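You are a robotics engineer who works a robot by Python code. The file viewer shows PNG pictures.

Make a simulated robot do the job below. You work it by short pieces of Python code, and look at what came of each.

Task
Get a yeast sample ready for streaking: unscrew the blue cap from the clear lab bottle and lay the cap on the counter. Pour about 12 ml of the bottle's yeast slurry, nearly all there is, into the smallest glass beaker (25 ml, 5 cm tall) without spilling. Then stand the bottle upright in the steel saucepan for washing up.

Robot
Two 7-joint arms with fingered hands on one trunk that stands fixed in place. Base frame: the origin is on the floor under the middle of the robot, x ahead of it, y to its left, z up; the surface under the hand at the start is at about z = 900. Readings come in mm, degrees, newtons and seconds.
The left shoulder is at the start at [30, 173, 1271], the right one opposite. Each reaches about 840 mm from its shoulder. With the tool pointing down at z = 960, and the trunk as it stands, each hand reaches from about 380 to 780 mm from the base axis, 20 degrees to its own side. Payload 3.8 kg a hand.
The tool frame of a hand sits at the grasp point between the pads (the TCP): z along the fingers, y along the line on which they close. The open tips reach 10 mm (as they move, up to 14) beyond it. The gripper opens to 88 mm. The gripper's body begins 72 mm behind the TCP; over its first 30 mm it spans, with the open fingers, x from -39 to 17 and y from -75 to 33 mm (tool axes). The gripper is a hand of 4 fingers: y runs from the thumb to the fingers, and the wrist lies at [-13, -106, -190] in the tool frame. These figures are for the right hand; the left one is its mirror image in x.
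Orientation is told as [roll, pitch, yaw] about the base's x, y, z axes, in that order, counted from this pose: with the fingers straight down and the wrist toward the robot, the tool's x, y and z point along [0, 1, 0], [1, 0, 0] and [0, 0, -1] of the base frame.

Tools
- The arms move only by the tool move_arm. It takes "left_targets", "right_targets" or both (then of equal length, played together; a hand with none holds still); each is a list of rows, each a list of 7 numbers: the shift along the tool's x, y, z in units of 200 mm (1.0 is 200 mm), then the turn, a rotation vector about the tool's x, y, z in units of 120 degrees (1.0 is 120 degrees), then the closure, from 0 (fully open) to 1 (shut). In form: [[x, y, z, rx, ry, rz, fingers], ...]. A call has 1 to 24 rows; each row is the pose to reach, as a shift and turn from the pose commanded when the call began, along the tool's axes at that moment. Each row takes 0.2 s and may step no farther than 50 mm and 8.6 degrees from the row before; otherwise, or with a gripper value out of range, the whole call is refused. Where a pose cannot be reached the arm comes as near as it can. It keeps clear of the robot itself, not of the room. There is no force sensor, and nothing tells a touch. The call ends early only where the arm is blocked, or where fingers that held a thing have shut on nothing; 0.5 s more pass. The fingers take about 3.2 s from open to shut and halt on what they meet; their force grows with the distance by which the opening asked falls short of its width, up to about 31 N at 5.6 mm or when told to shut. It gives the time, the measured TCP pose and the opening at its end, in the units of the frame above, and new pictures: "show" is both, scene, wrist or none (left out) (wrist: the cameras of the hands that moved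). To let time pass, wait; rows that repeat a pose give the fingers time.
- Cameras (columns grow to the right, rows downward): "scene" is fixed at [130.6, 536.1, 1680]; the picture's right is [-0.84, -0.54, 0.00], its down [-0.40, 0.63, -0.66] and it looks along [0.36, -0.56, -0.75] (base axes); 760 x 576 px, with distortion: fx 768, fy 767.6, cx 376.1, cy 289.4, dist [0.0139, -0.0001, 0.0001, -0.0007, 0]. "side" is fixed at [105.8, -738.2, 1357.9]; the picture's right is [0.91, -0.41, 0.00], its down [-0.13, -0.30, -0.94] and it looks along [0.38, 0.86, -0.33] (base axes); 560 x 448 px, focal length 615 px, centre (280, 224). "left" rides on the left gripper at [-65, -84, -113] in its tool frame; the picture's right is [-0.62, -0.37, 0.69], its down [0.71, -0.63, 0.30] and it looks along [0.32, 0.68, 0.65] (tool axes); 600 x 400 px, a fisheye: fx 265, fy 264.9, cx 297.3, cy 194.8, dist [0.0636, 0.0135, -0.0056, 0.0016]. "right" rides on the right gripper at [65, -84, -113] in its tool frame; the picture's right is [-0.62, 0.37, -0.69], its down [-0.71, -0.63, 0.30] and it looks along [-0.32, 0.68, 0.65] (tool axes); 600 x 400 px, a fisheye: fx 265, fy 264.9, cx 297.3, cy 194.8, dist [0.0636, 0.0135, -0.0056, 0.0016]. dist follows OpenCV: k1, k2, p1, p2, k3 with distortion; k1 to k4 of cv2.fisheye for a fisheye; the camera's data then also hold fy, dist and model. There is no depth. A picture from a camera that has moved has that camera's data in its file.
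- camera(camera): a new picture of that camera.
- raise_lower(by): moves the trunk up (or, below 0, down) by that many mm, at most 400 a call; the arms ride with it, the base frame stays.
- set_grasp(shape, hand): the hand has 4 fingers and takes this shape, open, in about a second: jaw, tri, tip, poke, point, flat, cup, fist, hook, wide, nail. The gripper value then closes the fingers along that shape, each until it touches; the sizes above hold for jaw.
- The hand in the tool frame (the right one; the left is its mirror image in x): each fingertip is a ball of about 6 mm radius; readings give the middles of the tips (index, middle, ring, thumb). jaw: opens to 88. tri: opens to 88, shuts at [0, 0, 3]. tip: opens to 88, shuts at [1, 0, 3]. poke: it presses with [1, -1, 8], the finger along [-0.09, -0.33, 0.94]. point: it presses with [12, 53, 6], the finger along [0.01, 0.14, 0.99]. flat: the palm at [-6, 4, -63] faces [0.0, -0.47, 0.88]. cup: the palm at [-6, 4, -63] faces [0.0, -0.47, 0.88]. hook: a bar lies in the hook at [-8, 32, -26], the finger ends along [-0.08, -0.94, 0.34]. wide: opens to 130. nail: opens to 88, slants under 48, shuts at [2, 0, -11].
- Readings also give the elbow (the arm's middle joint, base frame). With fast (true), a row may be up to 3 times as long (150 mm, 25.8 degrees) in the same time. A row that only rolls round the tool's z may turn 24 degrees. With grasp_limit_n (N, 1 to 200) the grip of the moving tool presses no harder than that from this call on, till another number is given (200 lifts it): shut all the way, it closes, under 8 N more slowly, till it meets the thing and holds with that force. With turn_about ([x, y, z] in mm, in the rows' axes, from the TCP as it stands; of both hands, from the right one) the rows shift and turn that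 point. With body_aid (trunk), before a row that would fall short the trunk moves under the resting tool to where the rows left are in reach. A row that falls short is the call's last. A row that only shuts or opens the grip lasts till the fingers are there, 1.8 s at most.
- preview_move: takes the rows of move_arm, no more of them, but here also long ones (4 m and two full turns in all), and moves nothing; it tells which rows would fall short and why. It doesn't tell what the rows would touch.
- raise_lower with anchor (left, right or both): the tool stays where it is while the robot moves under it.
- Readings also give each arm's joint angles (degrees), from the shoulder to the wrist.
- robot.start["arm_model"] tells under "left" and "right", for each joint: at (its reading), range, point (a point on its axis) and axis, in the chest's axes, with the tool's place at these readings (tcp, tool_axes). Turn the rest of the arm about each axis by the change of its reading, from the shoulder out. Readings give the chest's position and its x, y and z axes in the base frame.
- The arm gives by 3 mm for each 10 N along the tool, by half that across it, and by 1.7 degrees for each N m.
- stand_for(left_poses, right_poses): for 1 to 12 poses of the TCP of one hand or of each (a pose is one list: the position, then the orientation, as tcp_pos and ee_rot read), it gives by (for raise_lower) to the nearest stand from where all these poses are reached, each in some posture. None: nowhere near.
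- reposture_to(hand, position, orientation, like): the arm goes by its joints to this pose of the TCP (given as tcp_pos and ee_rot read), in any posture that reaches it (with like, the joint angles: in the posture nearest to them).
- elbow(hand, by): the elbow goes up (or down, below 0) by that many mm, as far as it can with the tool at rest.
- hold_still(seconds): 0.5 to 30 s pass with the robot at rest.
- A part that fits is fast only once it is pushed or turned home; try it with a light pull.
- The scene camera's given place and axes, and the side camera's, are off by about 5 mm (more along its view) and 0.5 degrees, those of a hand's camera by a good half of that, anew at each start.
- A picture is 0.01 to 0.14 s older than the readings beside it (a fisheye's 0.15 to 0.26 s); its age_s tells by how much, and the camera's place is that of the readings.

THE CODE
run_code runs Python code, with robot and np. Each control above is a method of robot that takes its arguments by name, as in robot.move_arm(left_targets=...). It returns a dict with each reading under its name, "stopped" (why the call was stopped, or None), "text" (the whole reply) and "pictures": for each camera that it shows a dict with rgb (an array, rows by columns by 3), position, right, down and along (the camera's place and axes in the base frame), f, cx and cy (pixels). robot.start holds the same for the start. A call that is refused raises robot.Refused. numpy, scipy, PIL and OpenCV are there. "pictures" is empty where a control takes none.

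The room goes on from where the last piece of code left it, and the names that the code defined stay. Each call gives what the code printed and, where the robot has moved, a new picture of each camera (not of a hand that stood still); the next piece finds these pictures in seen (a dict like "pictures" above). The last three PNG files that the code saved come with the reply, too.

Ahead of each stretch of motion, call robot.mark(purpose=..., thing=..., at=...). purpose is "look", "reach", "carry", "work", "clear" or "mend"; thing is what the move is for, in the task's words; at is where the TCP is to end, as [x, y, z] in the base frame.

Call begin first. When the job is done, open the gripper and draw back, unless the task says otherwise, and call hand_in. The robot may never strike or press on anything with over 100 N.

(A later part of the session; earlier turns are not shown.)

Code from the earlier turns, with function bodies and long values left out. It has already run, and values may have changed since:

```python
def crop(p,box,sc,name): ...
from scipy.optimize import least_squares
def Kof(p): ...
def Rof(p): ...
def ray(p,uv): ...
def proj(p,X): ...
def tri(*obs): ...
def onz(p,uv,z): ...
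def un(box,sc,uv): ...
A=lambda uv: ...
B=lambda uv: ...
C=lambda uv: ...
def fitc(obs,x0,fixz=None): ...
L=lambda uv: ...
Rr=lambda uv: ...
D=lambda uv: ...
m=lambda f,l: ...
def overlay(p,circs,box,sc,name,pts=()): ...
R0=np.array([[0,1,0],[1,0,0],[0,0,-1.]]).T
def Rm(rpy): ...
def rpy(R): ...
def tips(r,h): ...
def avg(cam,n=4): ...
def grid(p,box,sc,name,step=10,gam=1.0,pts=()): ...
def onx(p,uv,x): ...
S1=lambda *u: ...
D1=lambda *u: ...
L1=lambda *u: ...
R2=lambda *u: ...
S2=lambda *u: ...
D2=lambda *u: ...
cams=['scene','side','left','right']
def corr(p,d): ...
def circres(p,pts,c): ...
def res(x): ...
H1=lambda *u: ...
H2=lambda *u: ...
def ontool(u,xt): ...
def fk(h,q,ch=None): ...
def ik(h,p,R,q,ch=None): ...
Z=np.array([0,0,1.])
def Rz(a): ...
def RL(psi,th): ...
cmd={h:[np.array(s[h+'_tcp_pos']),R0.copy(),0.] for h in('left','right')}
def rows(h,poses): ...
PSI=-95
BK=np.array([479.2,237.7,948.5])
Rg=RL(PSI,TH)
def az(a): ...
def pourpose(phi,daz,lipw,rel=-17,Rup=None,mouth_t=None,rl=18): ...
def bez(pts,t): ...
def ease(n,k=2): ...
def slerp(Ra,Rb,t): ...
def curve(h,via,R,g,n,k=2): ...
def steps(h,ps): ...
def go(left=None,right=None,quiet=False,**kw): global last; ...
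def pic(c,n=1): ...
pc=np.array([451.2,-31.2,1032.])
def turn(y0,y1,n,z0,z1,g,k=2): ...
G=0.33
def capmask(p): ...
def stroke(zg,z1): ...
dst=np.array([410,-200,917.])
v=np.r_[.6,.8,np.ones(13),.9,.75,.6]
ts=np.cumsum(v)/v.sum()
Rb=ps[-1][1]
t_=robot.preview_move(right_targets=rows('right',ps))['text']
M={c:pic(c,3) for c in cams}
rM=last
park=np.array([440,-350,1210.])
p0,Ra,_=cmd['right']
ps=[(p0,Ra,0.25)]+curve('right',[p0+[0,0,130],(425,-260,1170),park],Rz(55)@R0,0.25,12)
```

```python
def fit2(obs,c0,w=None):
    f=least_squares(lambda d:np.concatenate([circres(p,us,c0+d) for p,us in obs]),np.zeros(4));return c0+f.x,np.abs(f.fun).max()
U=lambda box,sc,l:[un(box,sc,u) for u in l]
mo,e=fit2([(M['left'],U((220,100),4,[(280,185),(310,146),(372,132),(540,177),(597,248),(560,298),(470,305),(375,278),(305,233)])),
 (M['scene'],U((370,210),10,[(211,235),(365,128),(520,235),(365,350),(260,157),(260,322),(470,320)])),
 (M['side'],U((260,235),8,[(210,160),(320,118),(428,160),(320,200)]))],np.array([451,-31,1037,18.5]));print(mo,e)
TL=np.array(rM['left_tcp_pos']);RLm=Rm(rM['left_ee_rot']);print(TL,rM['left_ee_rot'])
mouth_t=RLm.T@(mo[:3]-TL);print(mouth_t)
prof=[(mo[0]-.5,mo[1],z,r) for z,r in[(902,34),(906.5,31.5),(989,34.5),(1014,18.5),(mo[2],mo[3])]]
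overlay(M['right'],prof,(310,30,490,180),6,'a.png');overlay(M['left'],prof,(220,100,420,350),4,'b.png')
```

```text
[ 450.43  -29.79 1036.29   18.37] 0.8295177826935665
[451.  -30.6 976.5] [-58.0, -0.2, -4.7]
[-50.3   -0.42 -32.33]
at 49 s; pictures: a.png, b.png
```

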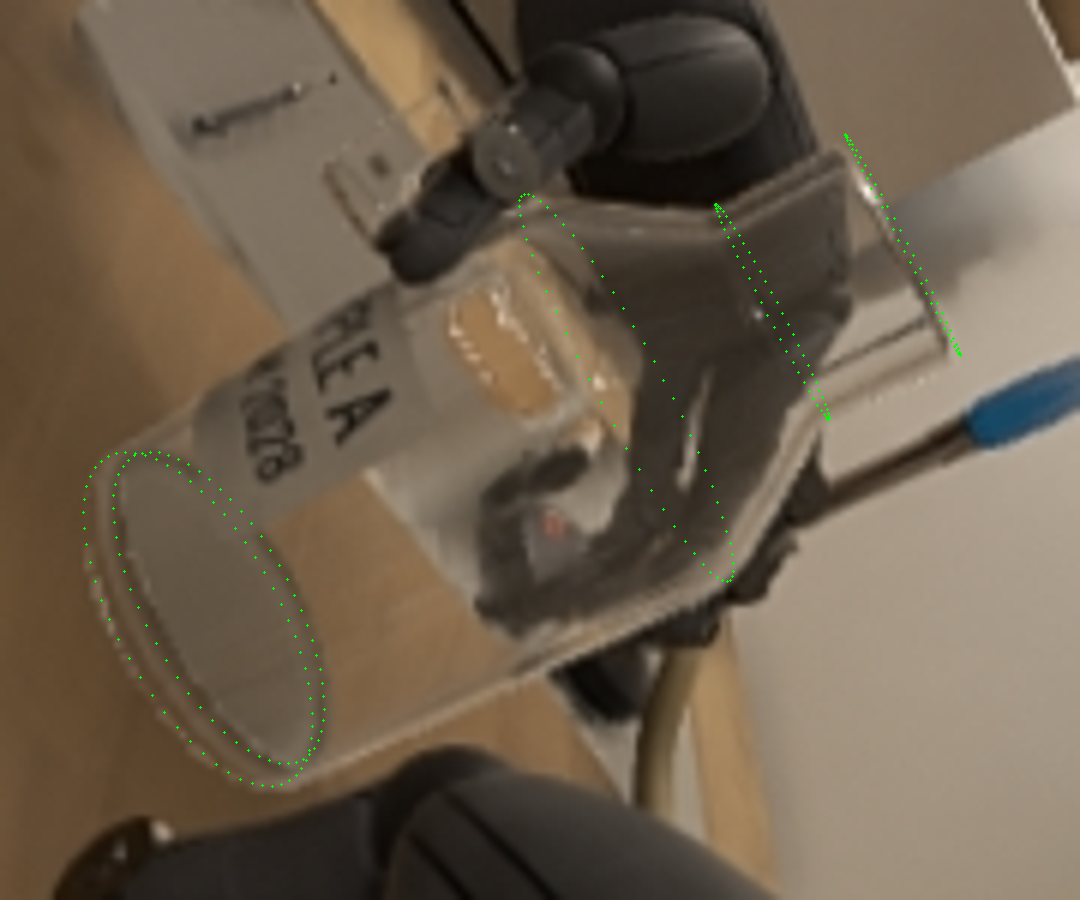

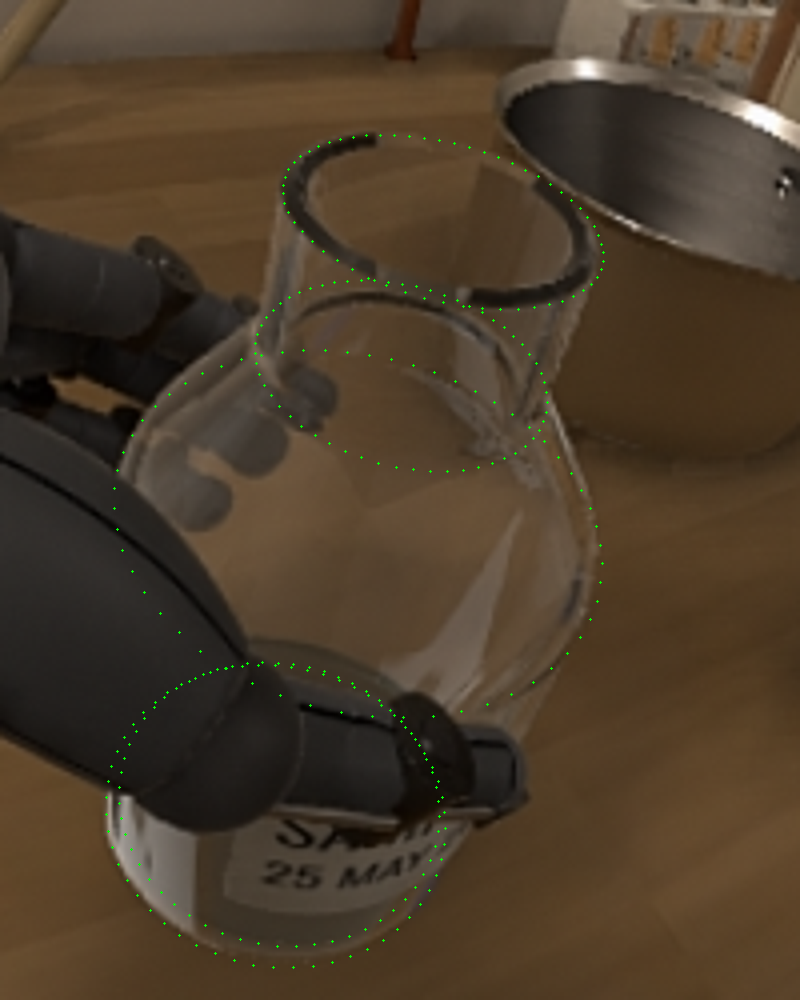

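```python
mouth_t=np.array([-50.2,-.4,-32.2]);b_t=Rg.T@Z
e1=np.array([0,1.,0]);e2=np.cross(b_t,e1)
def ring_t(d,r,n=40):
    th=np.linspace(0,2*np.pi,n,endpoint=False);return mouth_t-b_t*d+r*(np.outer(np.cos(th),e1)+np.outer(np.sin(th),e2))
def bot_t(): return np.vstack([ring_t(d,r) for d,r in[(0,18.4),(8,18.4),(15,18.4),(22,18.4),(30,24),(38,29),(47,34.5),(70,34.5),(100,34.5),(136,34.5)]])
hand_t=np.array([[-5,36,5,7],[9,38,3,7],[23,35,0,7],[0,-38,3,8],[-7,38,-30,9],[9,46,-33,9],[24,44,-36,9],[31,18,-69,9],[-12,20,-62,9],[0,-40,-16,9],[-4,-35,-45,11],[12,-55,-122,42],[13,-106,-190,60],[-69,-92,-121,22]],float)
def cyl(P_,c,r,zt): 
    a=np.maximum(np.hypot(P_[:,0]-c[0],P_[:,1]-c[1])-r,0);b=np.maximum(P_[:,2]-zt,0);return np.hypot(a,b)
def clear(p,R):
    Pw=np.vstack([bot_t(),hand_t[:,:3]])@R.T+p;rr=np.r_[np.zeros(400),hand_t[:,3]]
    return np.array([(cyl(Pw,*o)-rr).min() for o in[(BK,21,949),((617.6,178.7),0,1400),((555,301),48,918),((500,0),2000,900)]]).round()
DZ=-135;d=az(DZ)
def PP(phi,h,back=5,side=0): return pourpose(phi,DZ,BK+Z*h-d*back+np.cross(Z,d)*side,mouth_t=mouth_t,rl=18.4)
pe,Re=PP(80,28,7)
p0=cmd['left'][0]
def carry(t):
    u=np.clip((t-.12)/.88,0,1);u=u*u*(3-2*u)*.6+.4*u
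    R=pourpose(80*u,PSI-17+(DZ-PSI+17)*u,BK)[1]
    return bez([p0,p0+[0,-5,95],(425,170,1085),(490,300,1070),pe],t),R,1.0
ps=[carry(t) for t in ease(24)];print(steps('left',ps))
for p,R,_ in ps[::2]+ps[-1:]: print(p.round(),clear(p,R))
pp=[(*PP(ph,8),1.0) for ph in(88,100,110,120,130,138)]
for p,R,_ in pp: print(p.round(),clear(p,R))
print(robot.preview_move(left_targets=rows('left',ps[1::2]+pp))['text'])
# retained volume vs tilt
g=np.mgrid[-32:32:.7,-32:32:.7,3:136:.7].reshape(3,-1);ri=np.interp(g[2],[0,88,113,136],[32,32,15.7,15.7]);g=g[:,np.hypot(g[0],g[1])<ri]
for ph in(88,92,94,96,98,100,103,106,110,115,120):
    c,sn=np.cos(np.radians(ph)),np.sin(np.radians(ph));h=g[2]*c-g[0]*sn
    print(ph,round((h<136*c-15.7*sn).sum()*.343/1000,1),round(((h<113*c-15.7*sn)&(g[2]<113)).sum()*.343/1000,1))
```

```text
(np.float64(23.1260808592447), np.float64(5.584568711471911))
[450. -33. 981.] [119. 190. 194.   4.]
[ 450.  -25. 1006.] [134. 185. 206.  29.]
[ 448.   -1. 1029.] [146. 171. 217.  51.]
[ 447.   35. 1046.] [141. 153. 201.  66.]
[ 448.   77. 1058.] [ 98. 129. 163.  75.]
[ 452.  122. 1063.] [ 68. 110. 131.  80.]
[ 460.  167. 1064.] [ 44. 101. 112.  83.]
[ 470.  209. 1059.] [ 34. 101.  78.  83.]
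[ 483.  244. 1049.] [ 46. 104.  63.  81.]
[ 498.  269. 1033.] [ 51. 107.  55.  73.]
[ 513.  284. 1012.] [ 37. 105.  41.  59.]
[526. 287. 989.] [26. 98. 23. 41.]
[528. 286. 984.] [22. 96. 19. 37.]
[526. 283. 972.] [ 7. 96. 18. 36.]
[522. 280. 984.] [ 8. 96. 31. 49.]
[518. 276. 994.] [ 8. 96. 39. 57.]
[ 513.  271. 1002.] [ 8. 96. 48. 50.]
[ 507.  265. 1009.] [ 8. 98. 56. 35.]
[ 502.  260. 1013.] [ 8. 99. 60. 24.]
every row is in reach
left fingertips at the last pose, as now bent (base frame): [[523.0, 232.0, 1015.0], [524.0, 234.0, 1030.0], [521.0, 237.0, 1043.0], [484.0, 293.0, 1006.0]]
88 78.1 73.3
92 45.6 49.8
94 31.4 39.2
96 19.3 29.6
98 10.5 21.3
100 5.5 15.2
103 1.8 9.6
106 0.3 6.3
110 0.0 3.4
115 0.0 1.4
120 0.0 0.3
at 49 s; pictures: scene, side
```

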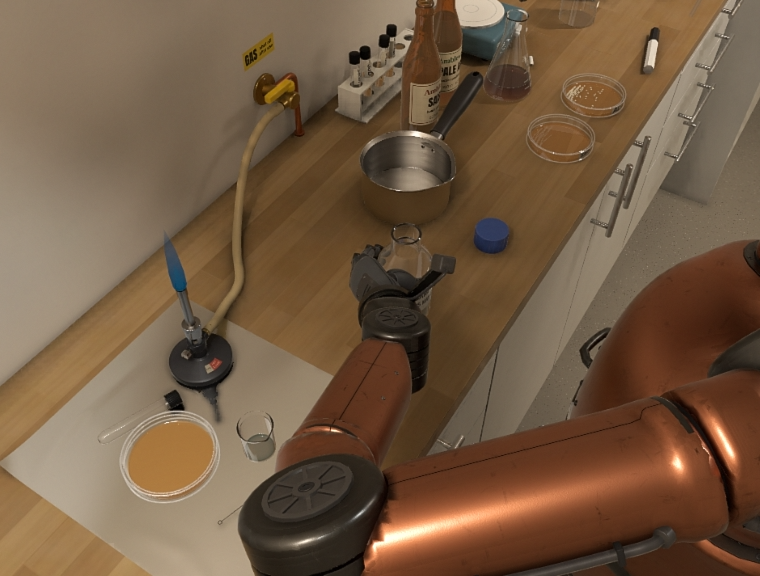

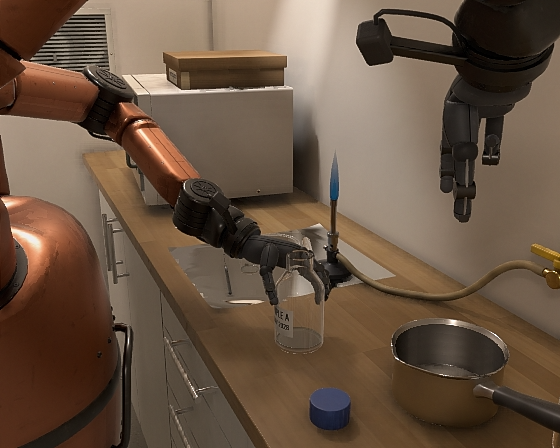

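```python
robot.mark(purpose='carry',thing='clear lab bottle',at=pe.tolist())
r=go(left=ps,quiet=True);print(r['left_elbow'])
def W(r,Pt): return np.array(r['left_tcp_pos'])+Pt@Rm(r['left_ee_rot']).T
def rings(r): return [W(r,ring_t(d_,r_)) for d_,r_ in[(0,18.4),(47,34.5),(134,34)]]+[(*BK,20.4),(BK[0],BK[1],900.5,17)]
p=pic('left',3);overlay(p,rings(r),(220,30,520,350),3,'a.png')
overlay(pic('side',2),rings(r),(200,180,330,290),7,'b.png')
```

```text
left t 55.1 [527.1, 287.7, 984.3] err [-1.18  1.75  0.58] [0.19 0.01 0.2 ] w 58.2 [54.6, 52.6, 29.0, 110.9, -44.8, -22.4, -52.0] [[-4.3, 35.0, 3.9], [9.6, 36.0, 3.1], [22.8, 34.2, -0.2], [-0.8, -38.1, 3.1]]
[205.0, 432.7, 1358.8]
at 55 s; pictures: scene, left, side, a.png, b.png
```

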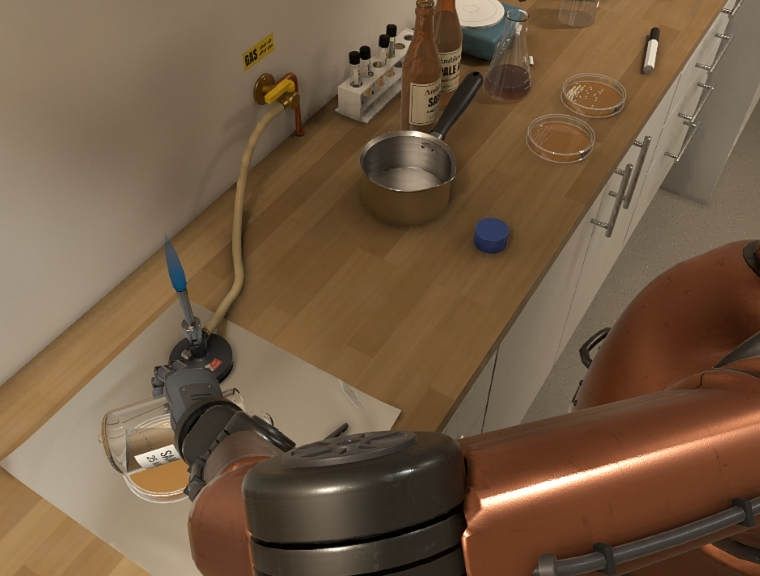

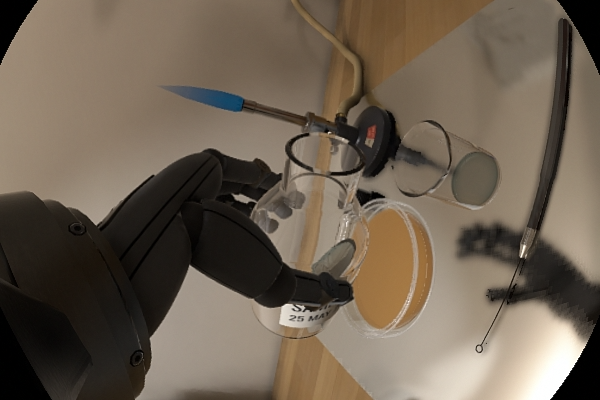

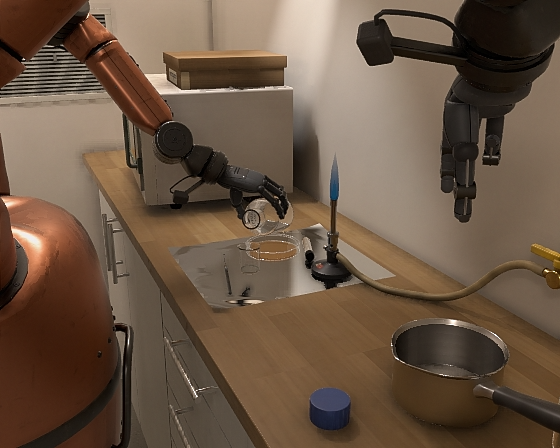

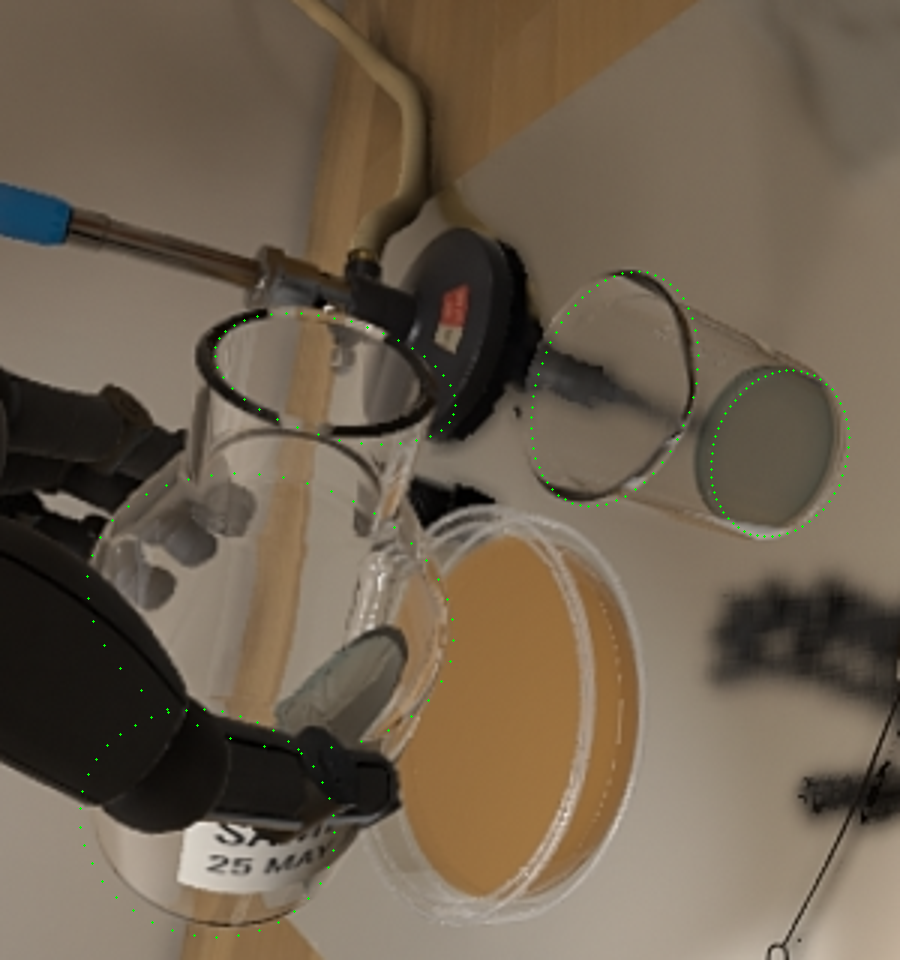

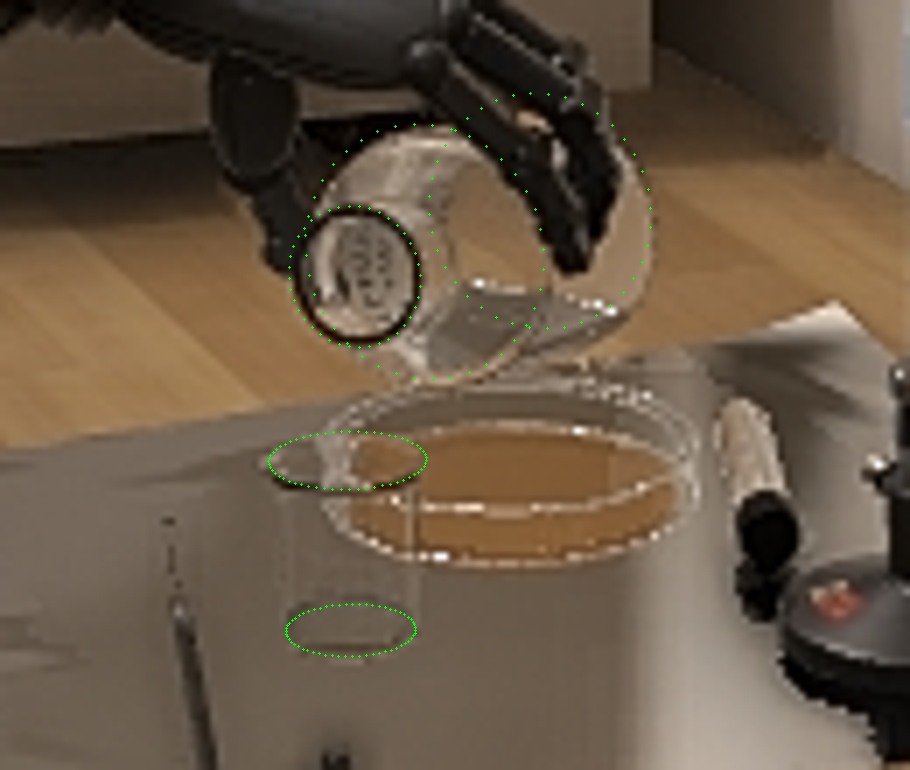

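```python
def fitring(r,obs,d_,rad):
    def rs(dx):
        out=[]
        for p,us in obs:
            uv=proj(p,W(r,ring_t(d_,rad,720)+dx))
            for u in us:
                i=np.argmin(np.linalg.norm(uv-u,axis=1));t=uv[(i+1)%720]-uv[i];t/=np.linalg.norm(t);e=np.array(u)-uv[i];out.append(t[0]*e[1]-t[1]*e[0])
        return np.r_[out,dx*.15]
    f=least_squares(rs,np.zeros(3));return f.x,np.abs(f.fun).max()
dx,e=fitring(r,[(p,U((220,30),3,[(196,357),(222,319),(268,306),(390,333),(438,392),(405,430),(335,438),(275,421),(220,393)]))],0,18.3);print(dx,Re@dx,e)
mouth_t=mouth_t+dx
robot.mark(purpose='work',thing='yeast slurry into the smallest glass beaker',at=PP(120,8,4)[0].tolist())
ps=[(*PP(80+13*t,30-22*t,7-3*t),1.0) for t in ease(10)];print(steps('left',ps))
r=go(left=ps,quiet=True)
def look(r):
    global pL,pS
    pL=pic('left',2);pS=pic('side',2)
    grid(pL,(250,70,500,290),4,'a.png',gam=.75);overlay(pS,[],(210,200,310,290),8,'b.png')
    lip=W(r,ring_t(0,16,360));lip=lip[np.argmin(lip[:,2])];print('lip-BK',lip-BK)
    overlay(pL,rings(r)+[np.array([lip-Z*k for k in(0,2,4,6,8,10)])],(250,70,500,290),4,'c.png',[BK])
look(r)
```

```text
[ 0.76  0.1  -3.42] [-1.03  0.19  3.34] 1.416260179085754
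(np.float64(1.929149086948006), np.float64(1.6250000000000022))
left t 57.5 [525.2, 281.4, 976.5] err [-0.25 -0.49  2.18] [0.1  0.01 0.04] w 58.2 [48.7, 54.0, 20.5, 115.6, -37.9, -40.2, -67.1] [[-5.8, 34.8, 4.3], [9.6, 36.0, 3.1], [22.8, 34.2, -0.2], [-0.8, -38.1, 3.1]]
lip-BK [ 2.51  2.25 12.52]
at 59 s; pictures: scene, left, side, a.png, b.png, c.png
```

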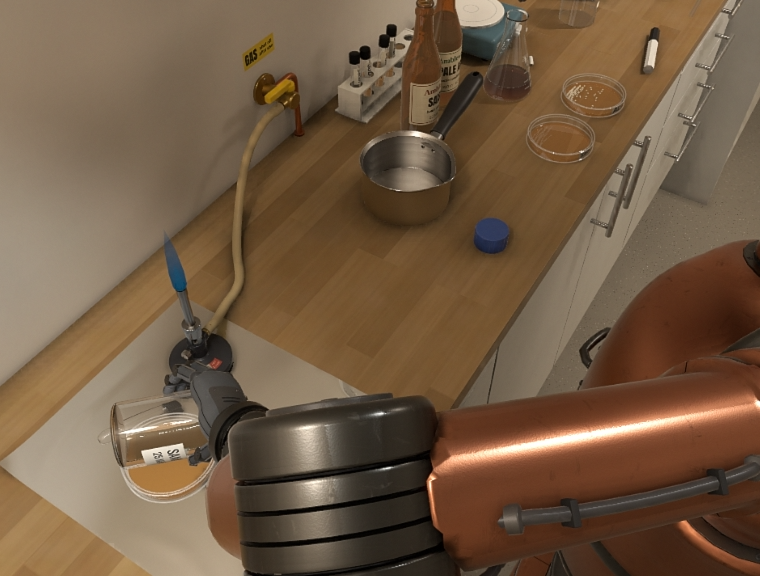

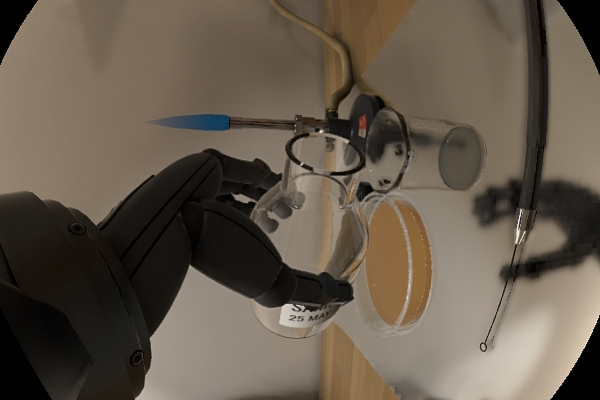

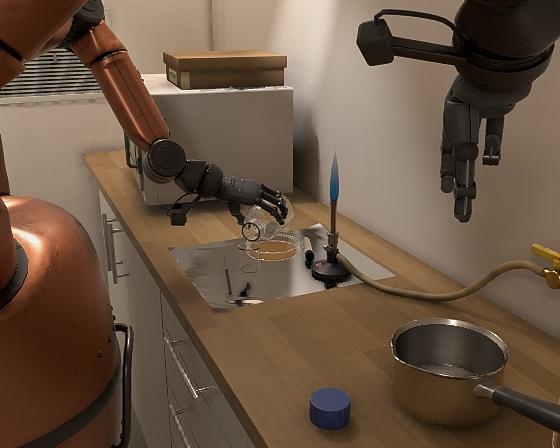

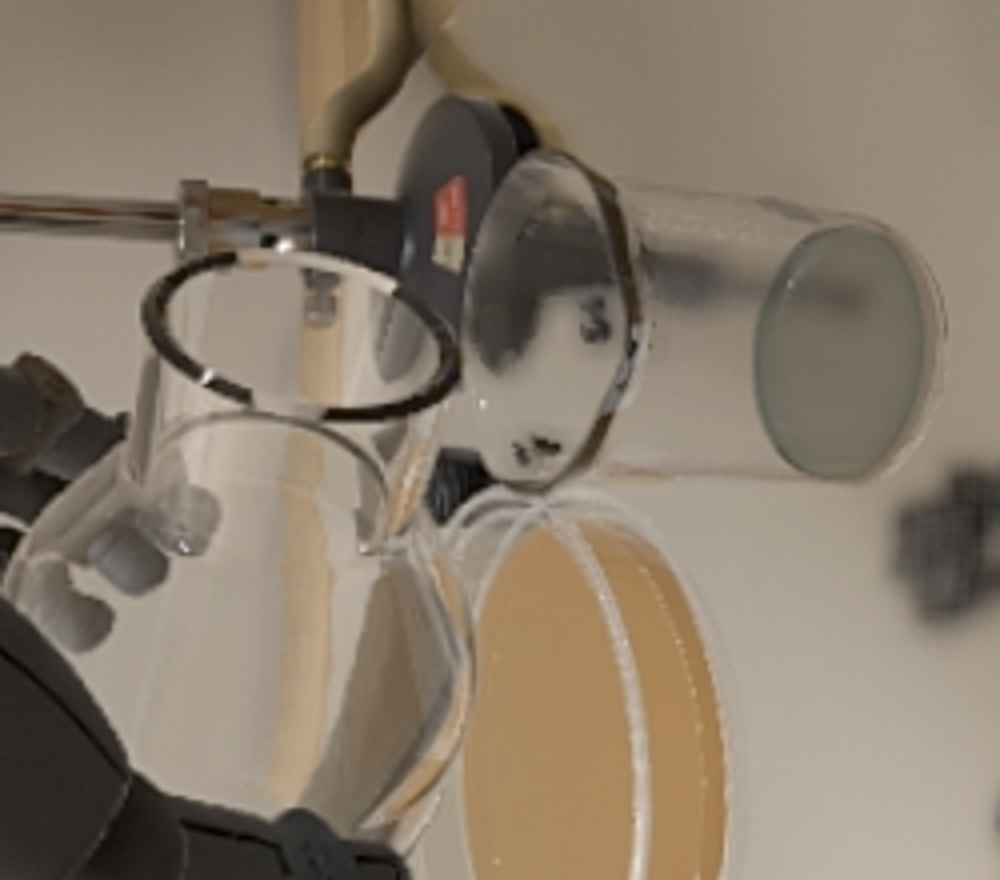

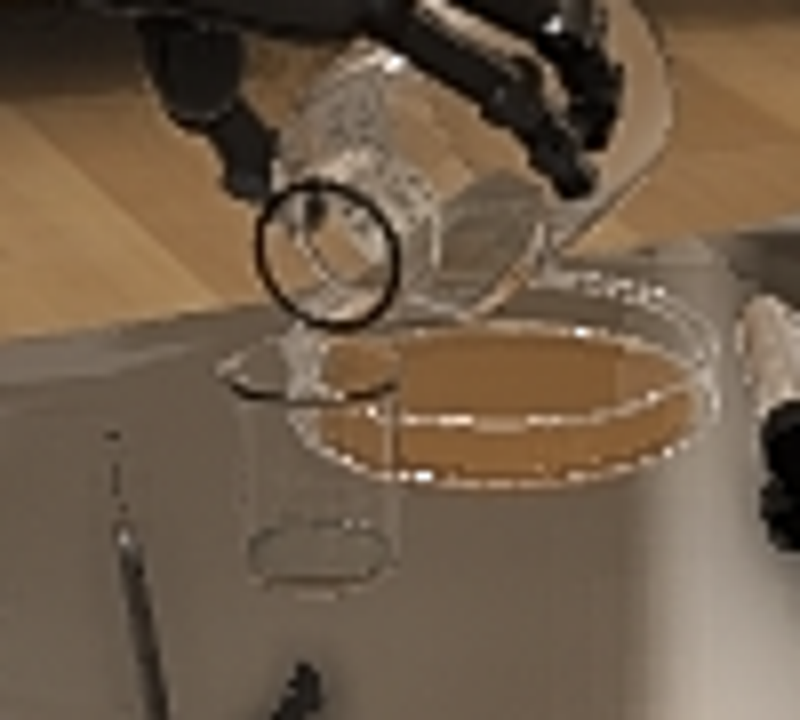

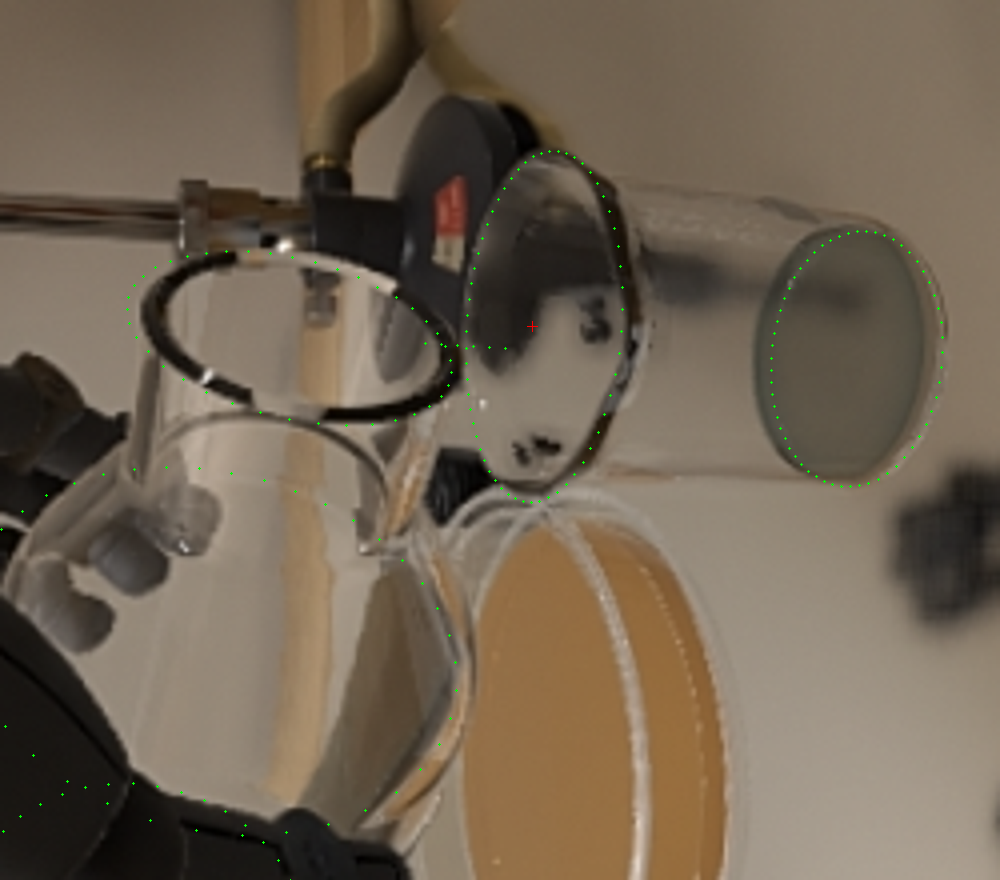

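```python
mouth_t=mouth_t-dx*0.38
pL0,rL0=pL,r
ps=[(*PP(93+10*t,6.5,4),1.0) for t in ease(22,1)]
r=go(left=ps,quiet=True,show='wrist')
look(r);grid(r['pictures']['left'],(250,70,500,290),4,'c.png',gam=.75)
```

```text
left t 64.2 [521.1, 279.0, 985.4] err [-0.79  0.21  1.36] [ 0.12 -0.06 -0.03] w 57.9 [47.4, 55.0, 18.4, 119.5, -35.5, -51.6, -78.1] [[-4.9, 34.3, 4.0], [9.6, 36.0, 3.1], [22.8, 34.2, -0.2], [-1.2, -39.9, 2.2]]
lip-BK [ 1.67  2.73 10.08]
at 64 s; pictures: scene, left, side, a.png, b.png, c.png
```

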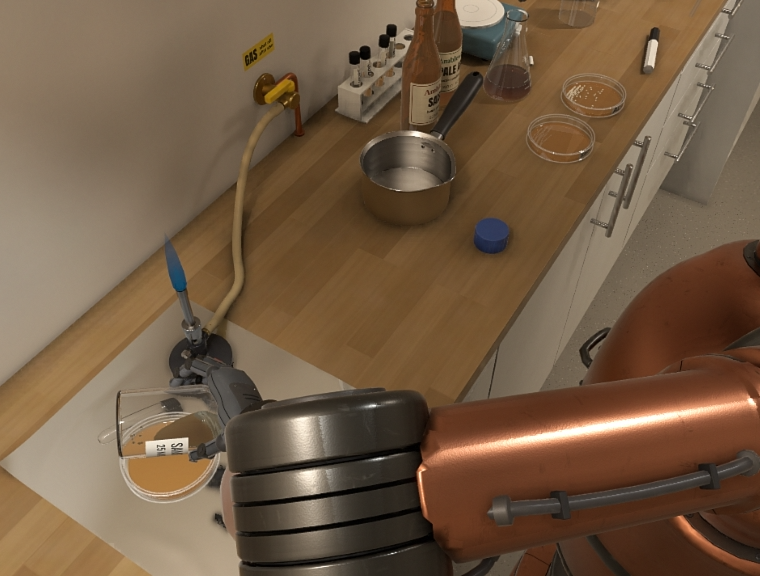

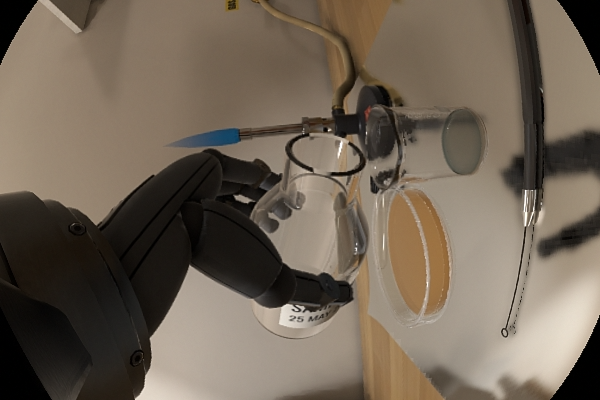

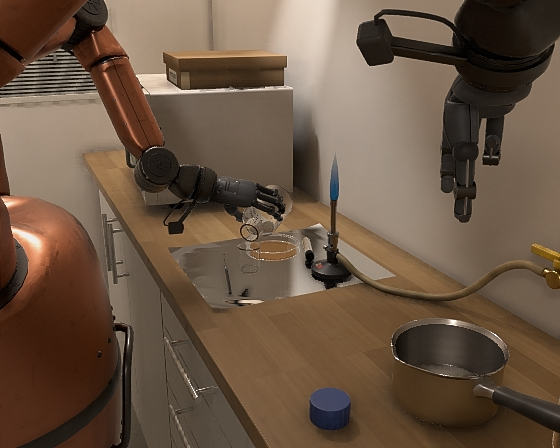

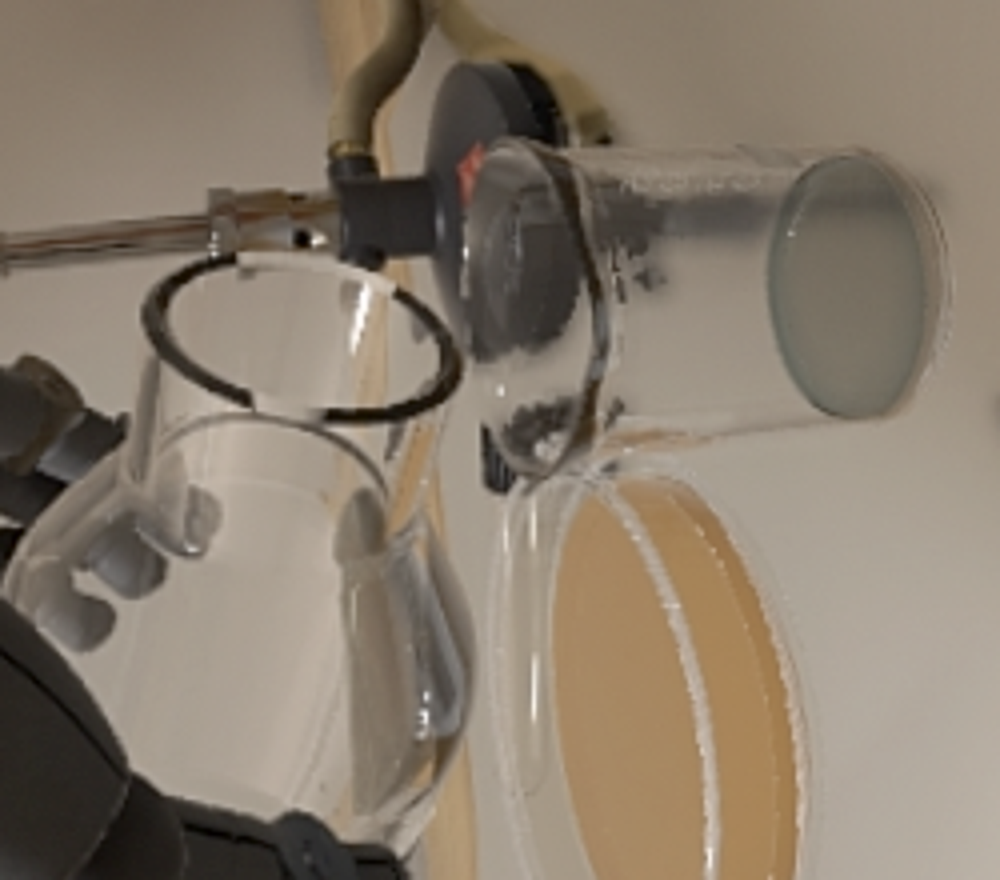

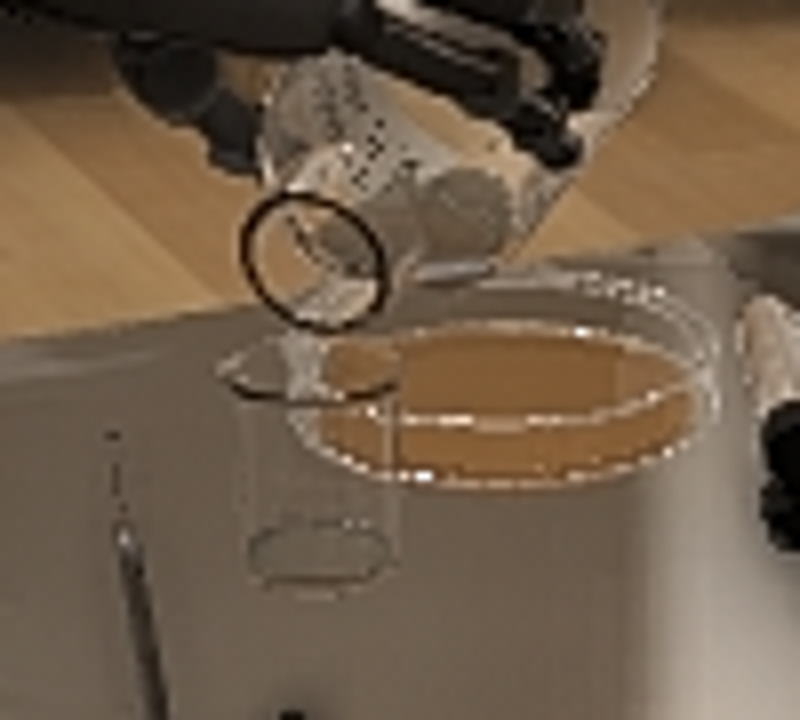

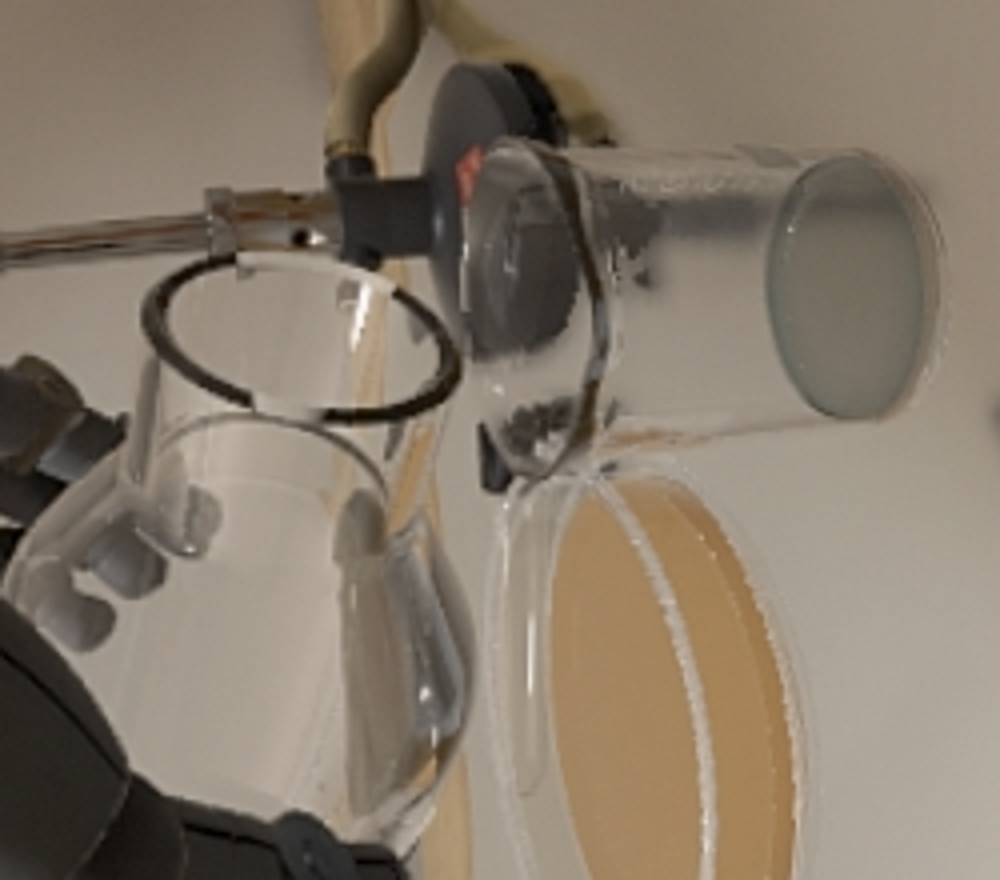

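```python
pL1,rL1=pL,r
ps=[(*PP(103+11*t,6,4),1.0) for t in ease(24,1)]
r=go(left=ps,quiet=True,show='wrist')
look(r);grid(r['pictures']['left'],(250,70,500,290),4,'c.png',gam=.75)
```

```text
left t 69.3 [517.6, 274.9, 994.5] err [0.35 0.74 0.96] [-0.26 -0.   -0.06] w 57.9 [46.0, 57.5, 16.2, 122.0, -35.9, -63.4, -87.8] [[-5.7, 35.3, 4.2], [7.5, 37.3, 3.5], [22.8, 34.2, -0.2], [-1.2, -39.9, 2.2]]
lip-BK [2.45 2.75 9.3 ]
at 71 s; pictures: scene, left, side, a.png, b.png, c.png
```

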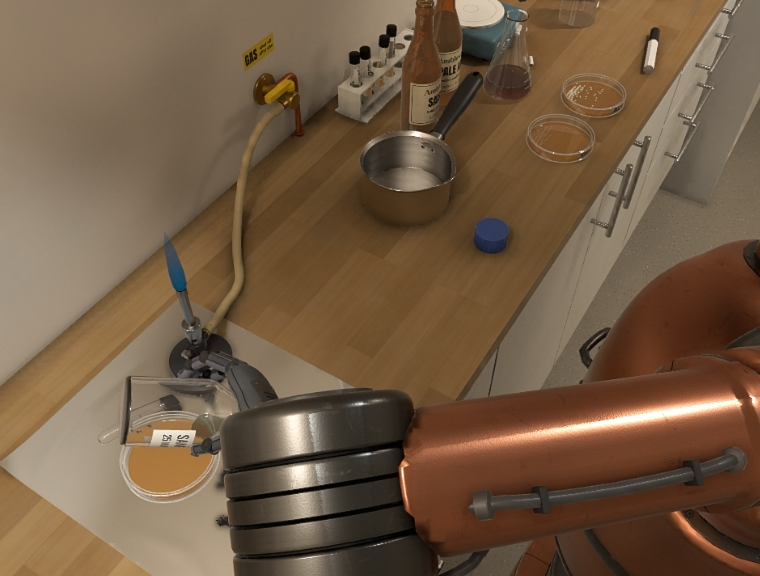

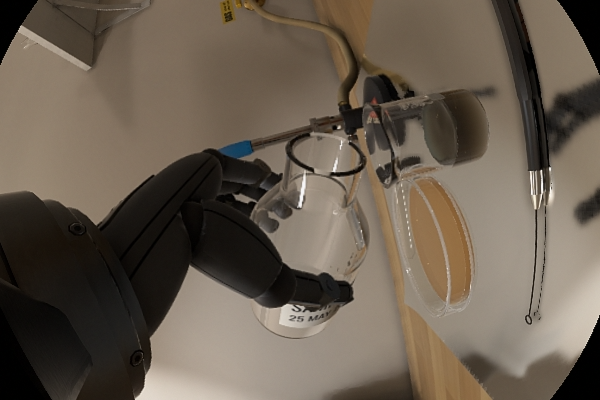

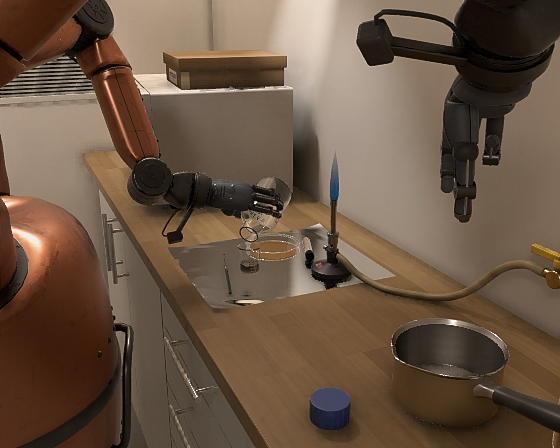

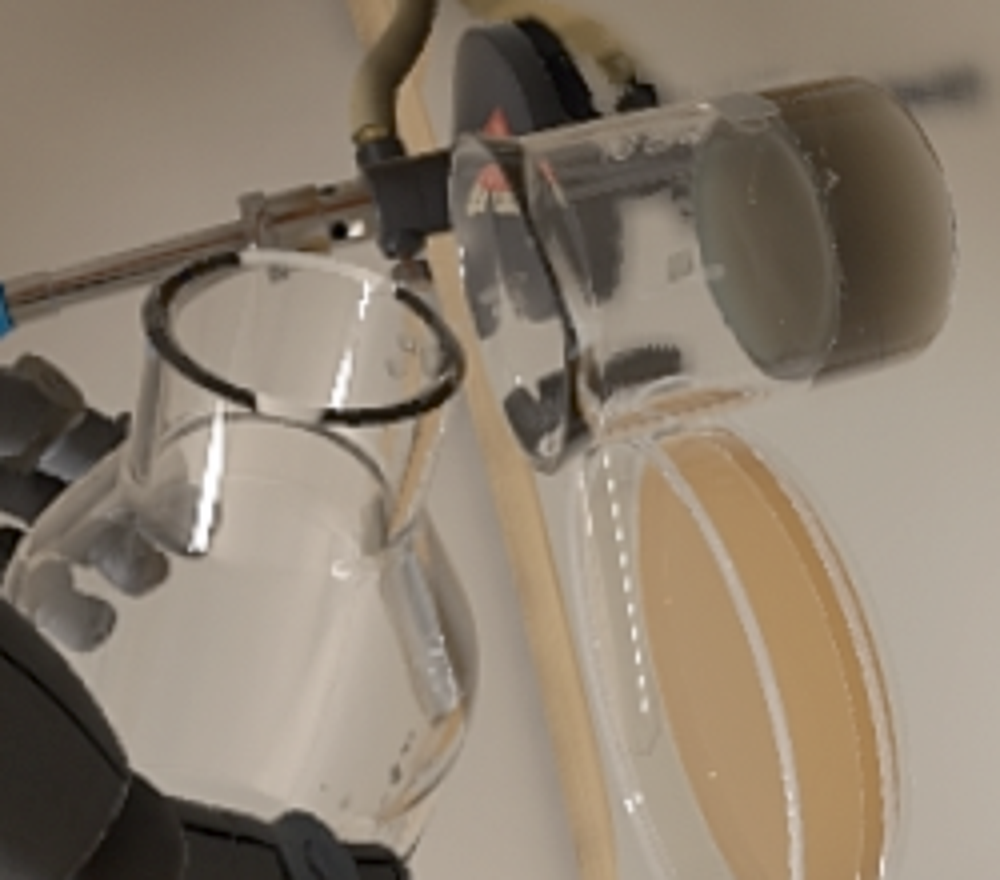

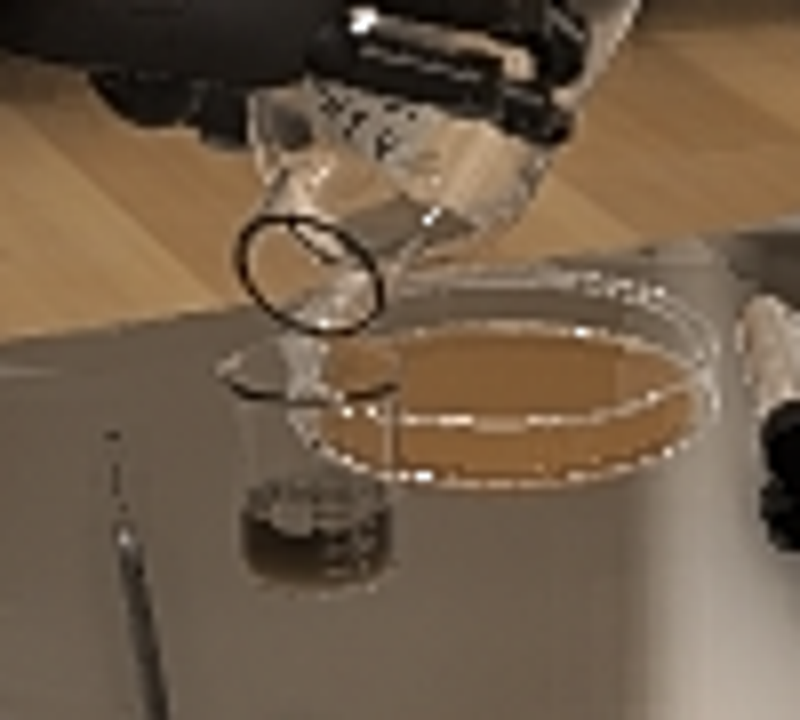

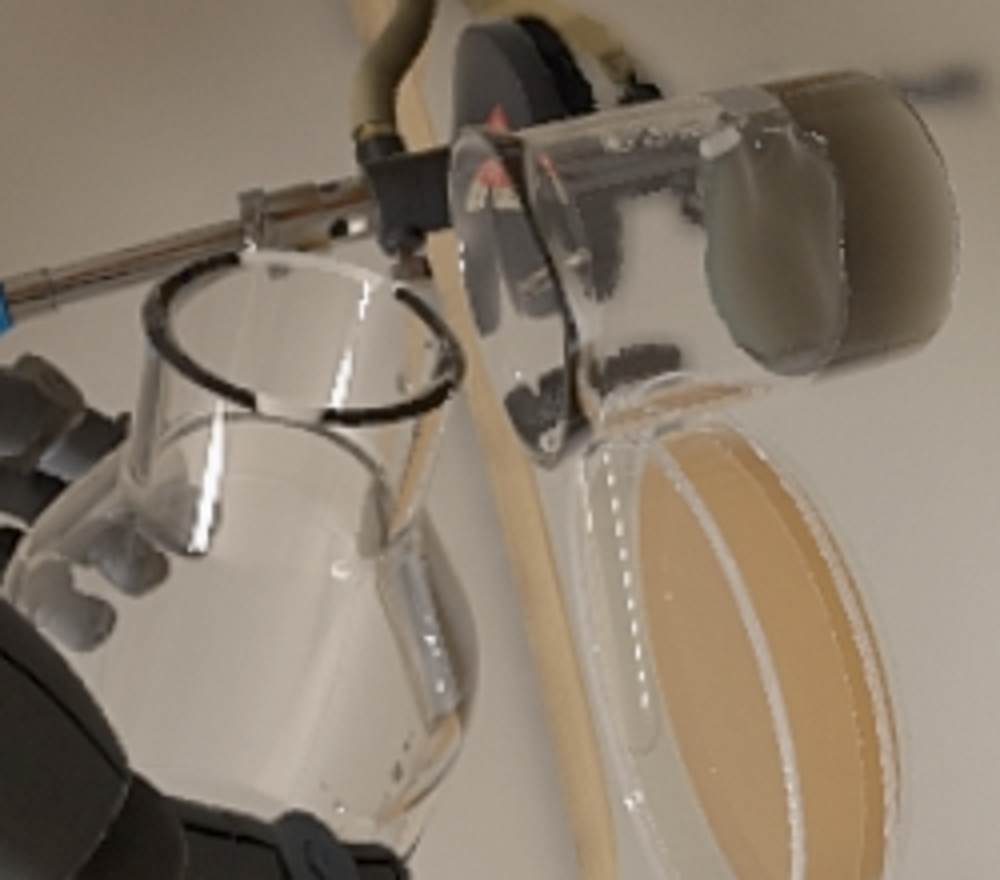

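```python
def lev(p,us,rimus):
    us=U((250,70),4,us);rimus=U((250,70),4,rimus)
    c0=np.array([BK[0],BK[1],BK[2],20.2,910,16.])
    def rs(dd):
        c=c0+dd;return np.r_[circres(p,rimus,c[:4]),circres(p,us,[c[0],c[1],c[4],c[5]]),dd[:3]*.5]
    f=least_squares(rs,np.zeros(6));c=c0+f.x;print(c,'below rim',c[2]-c[4],np.abs(f.fun).max());return c
c0_=lev(pL0,[(755,355),(778,275),(850,224),(905,258),(925,335),(900,425),(835,478),(778,440)],[(465,330),(490,200),(550,150),(612,200),(600,445),(535,492),(490,460)])
c1_=lev(pL1,[(768,285),(788,195),(848,155),(905,200),(927,295),(910,380),(865,419),(798,378)],[(463,290),(478,170),(515,139),(568,180),(595,430),(548,478),(500,445)])
c2_=lev(pL,[(694,200),(705,140),(735,110),(790,145),(828,220),(838,290),(828,355),(797,381),(750,355),(712,285)],[(457,240),(452,165),(472,134),(510,175),(578,430),(548,471),(510,430)])
overlay(pL,[(c2_[0],c2_[1],c2_[4],c2_[5]),c2_[:4],(c2_[0],c2_[1],c2_[2]-(c1_[2]-c1_[4]),c1_[5])],(350,75,500,200),7,'a.png')
grid(pic('left',4),(350,75,500,200),7,'b.png',gam=.7)
```

```text
[478.85 236.99 948.22  20.42 903.57  16.68] below rim 44.65236457371884 1.7181330936755763
[479.77 238.14 949.74  20.33 905.49  16.84] below rim 44.257186020506765 2.3774877701388606
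[479.31 238.04 948.7   20.19 916.16  16.68] below rim 32.536383408732036 1.5505642743074621
at 71 s; pictures: a.png, b.png
```

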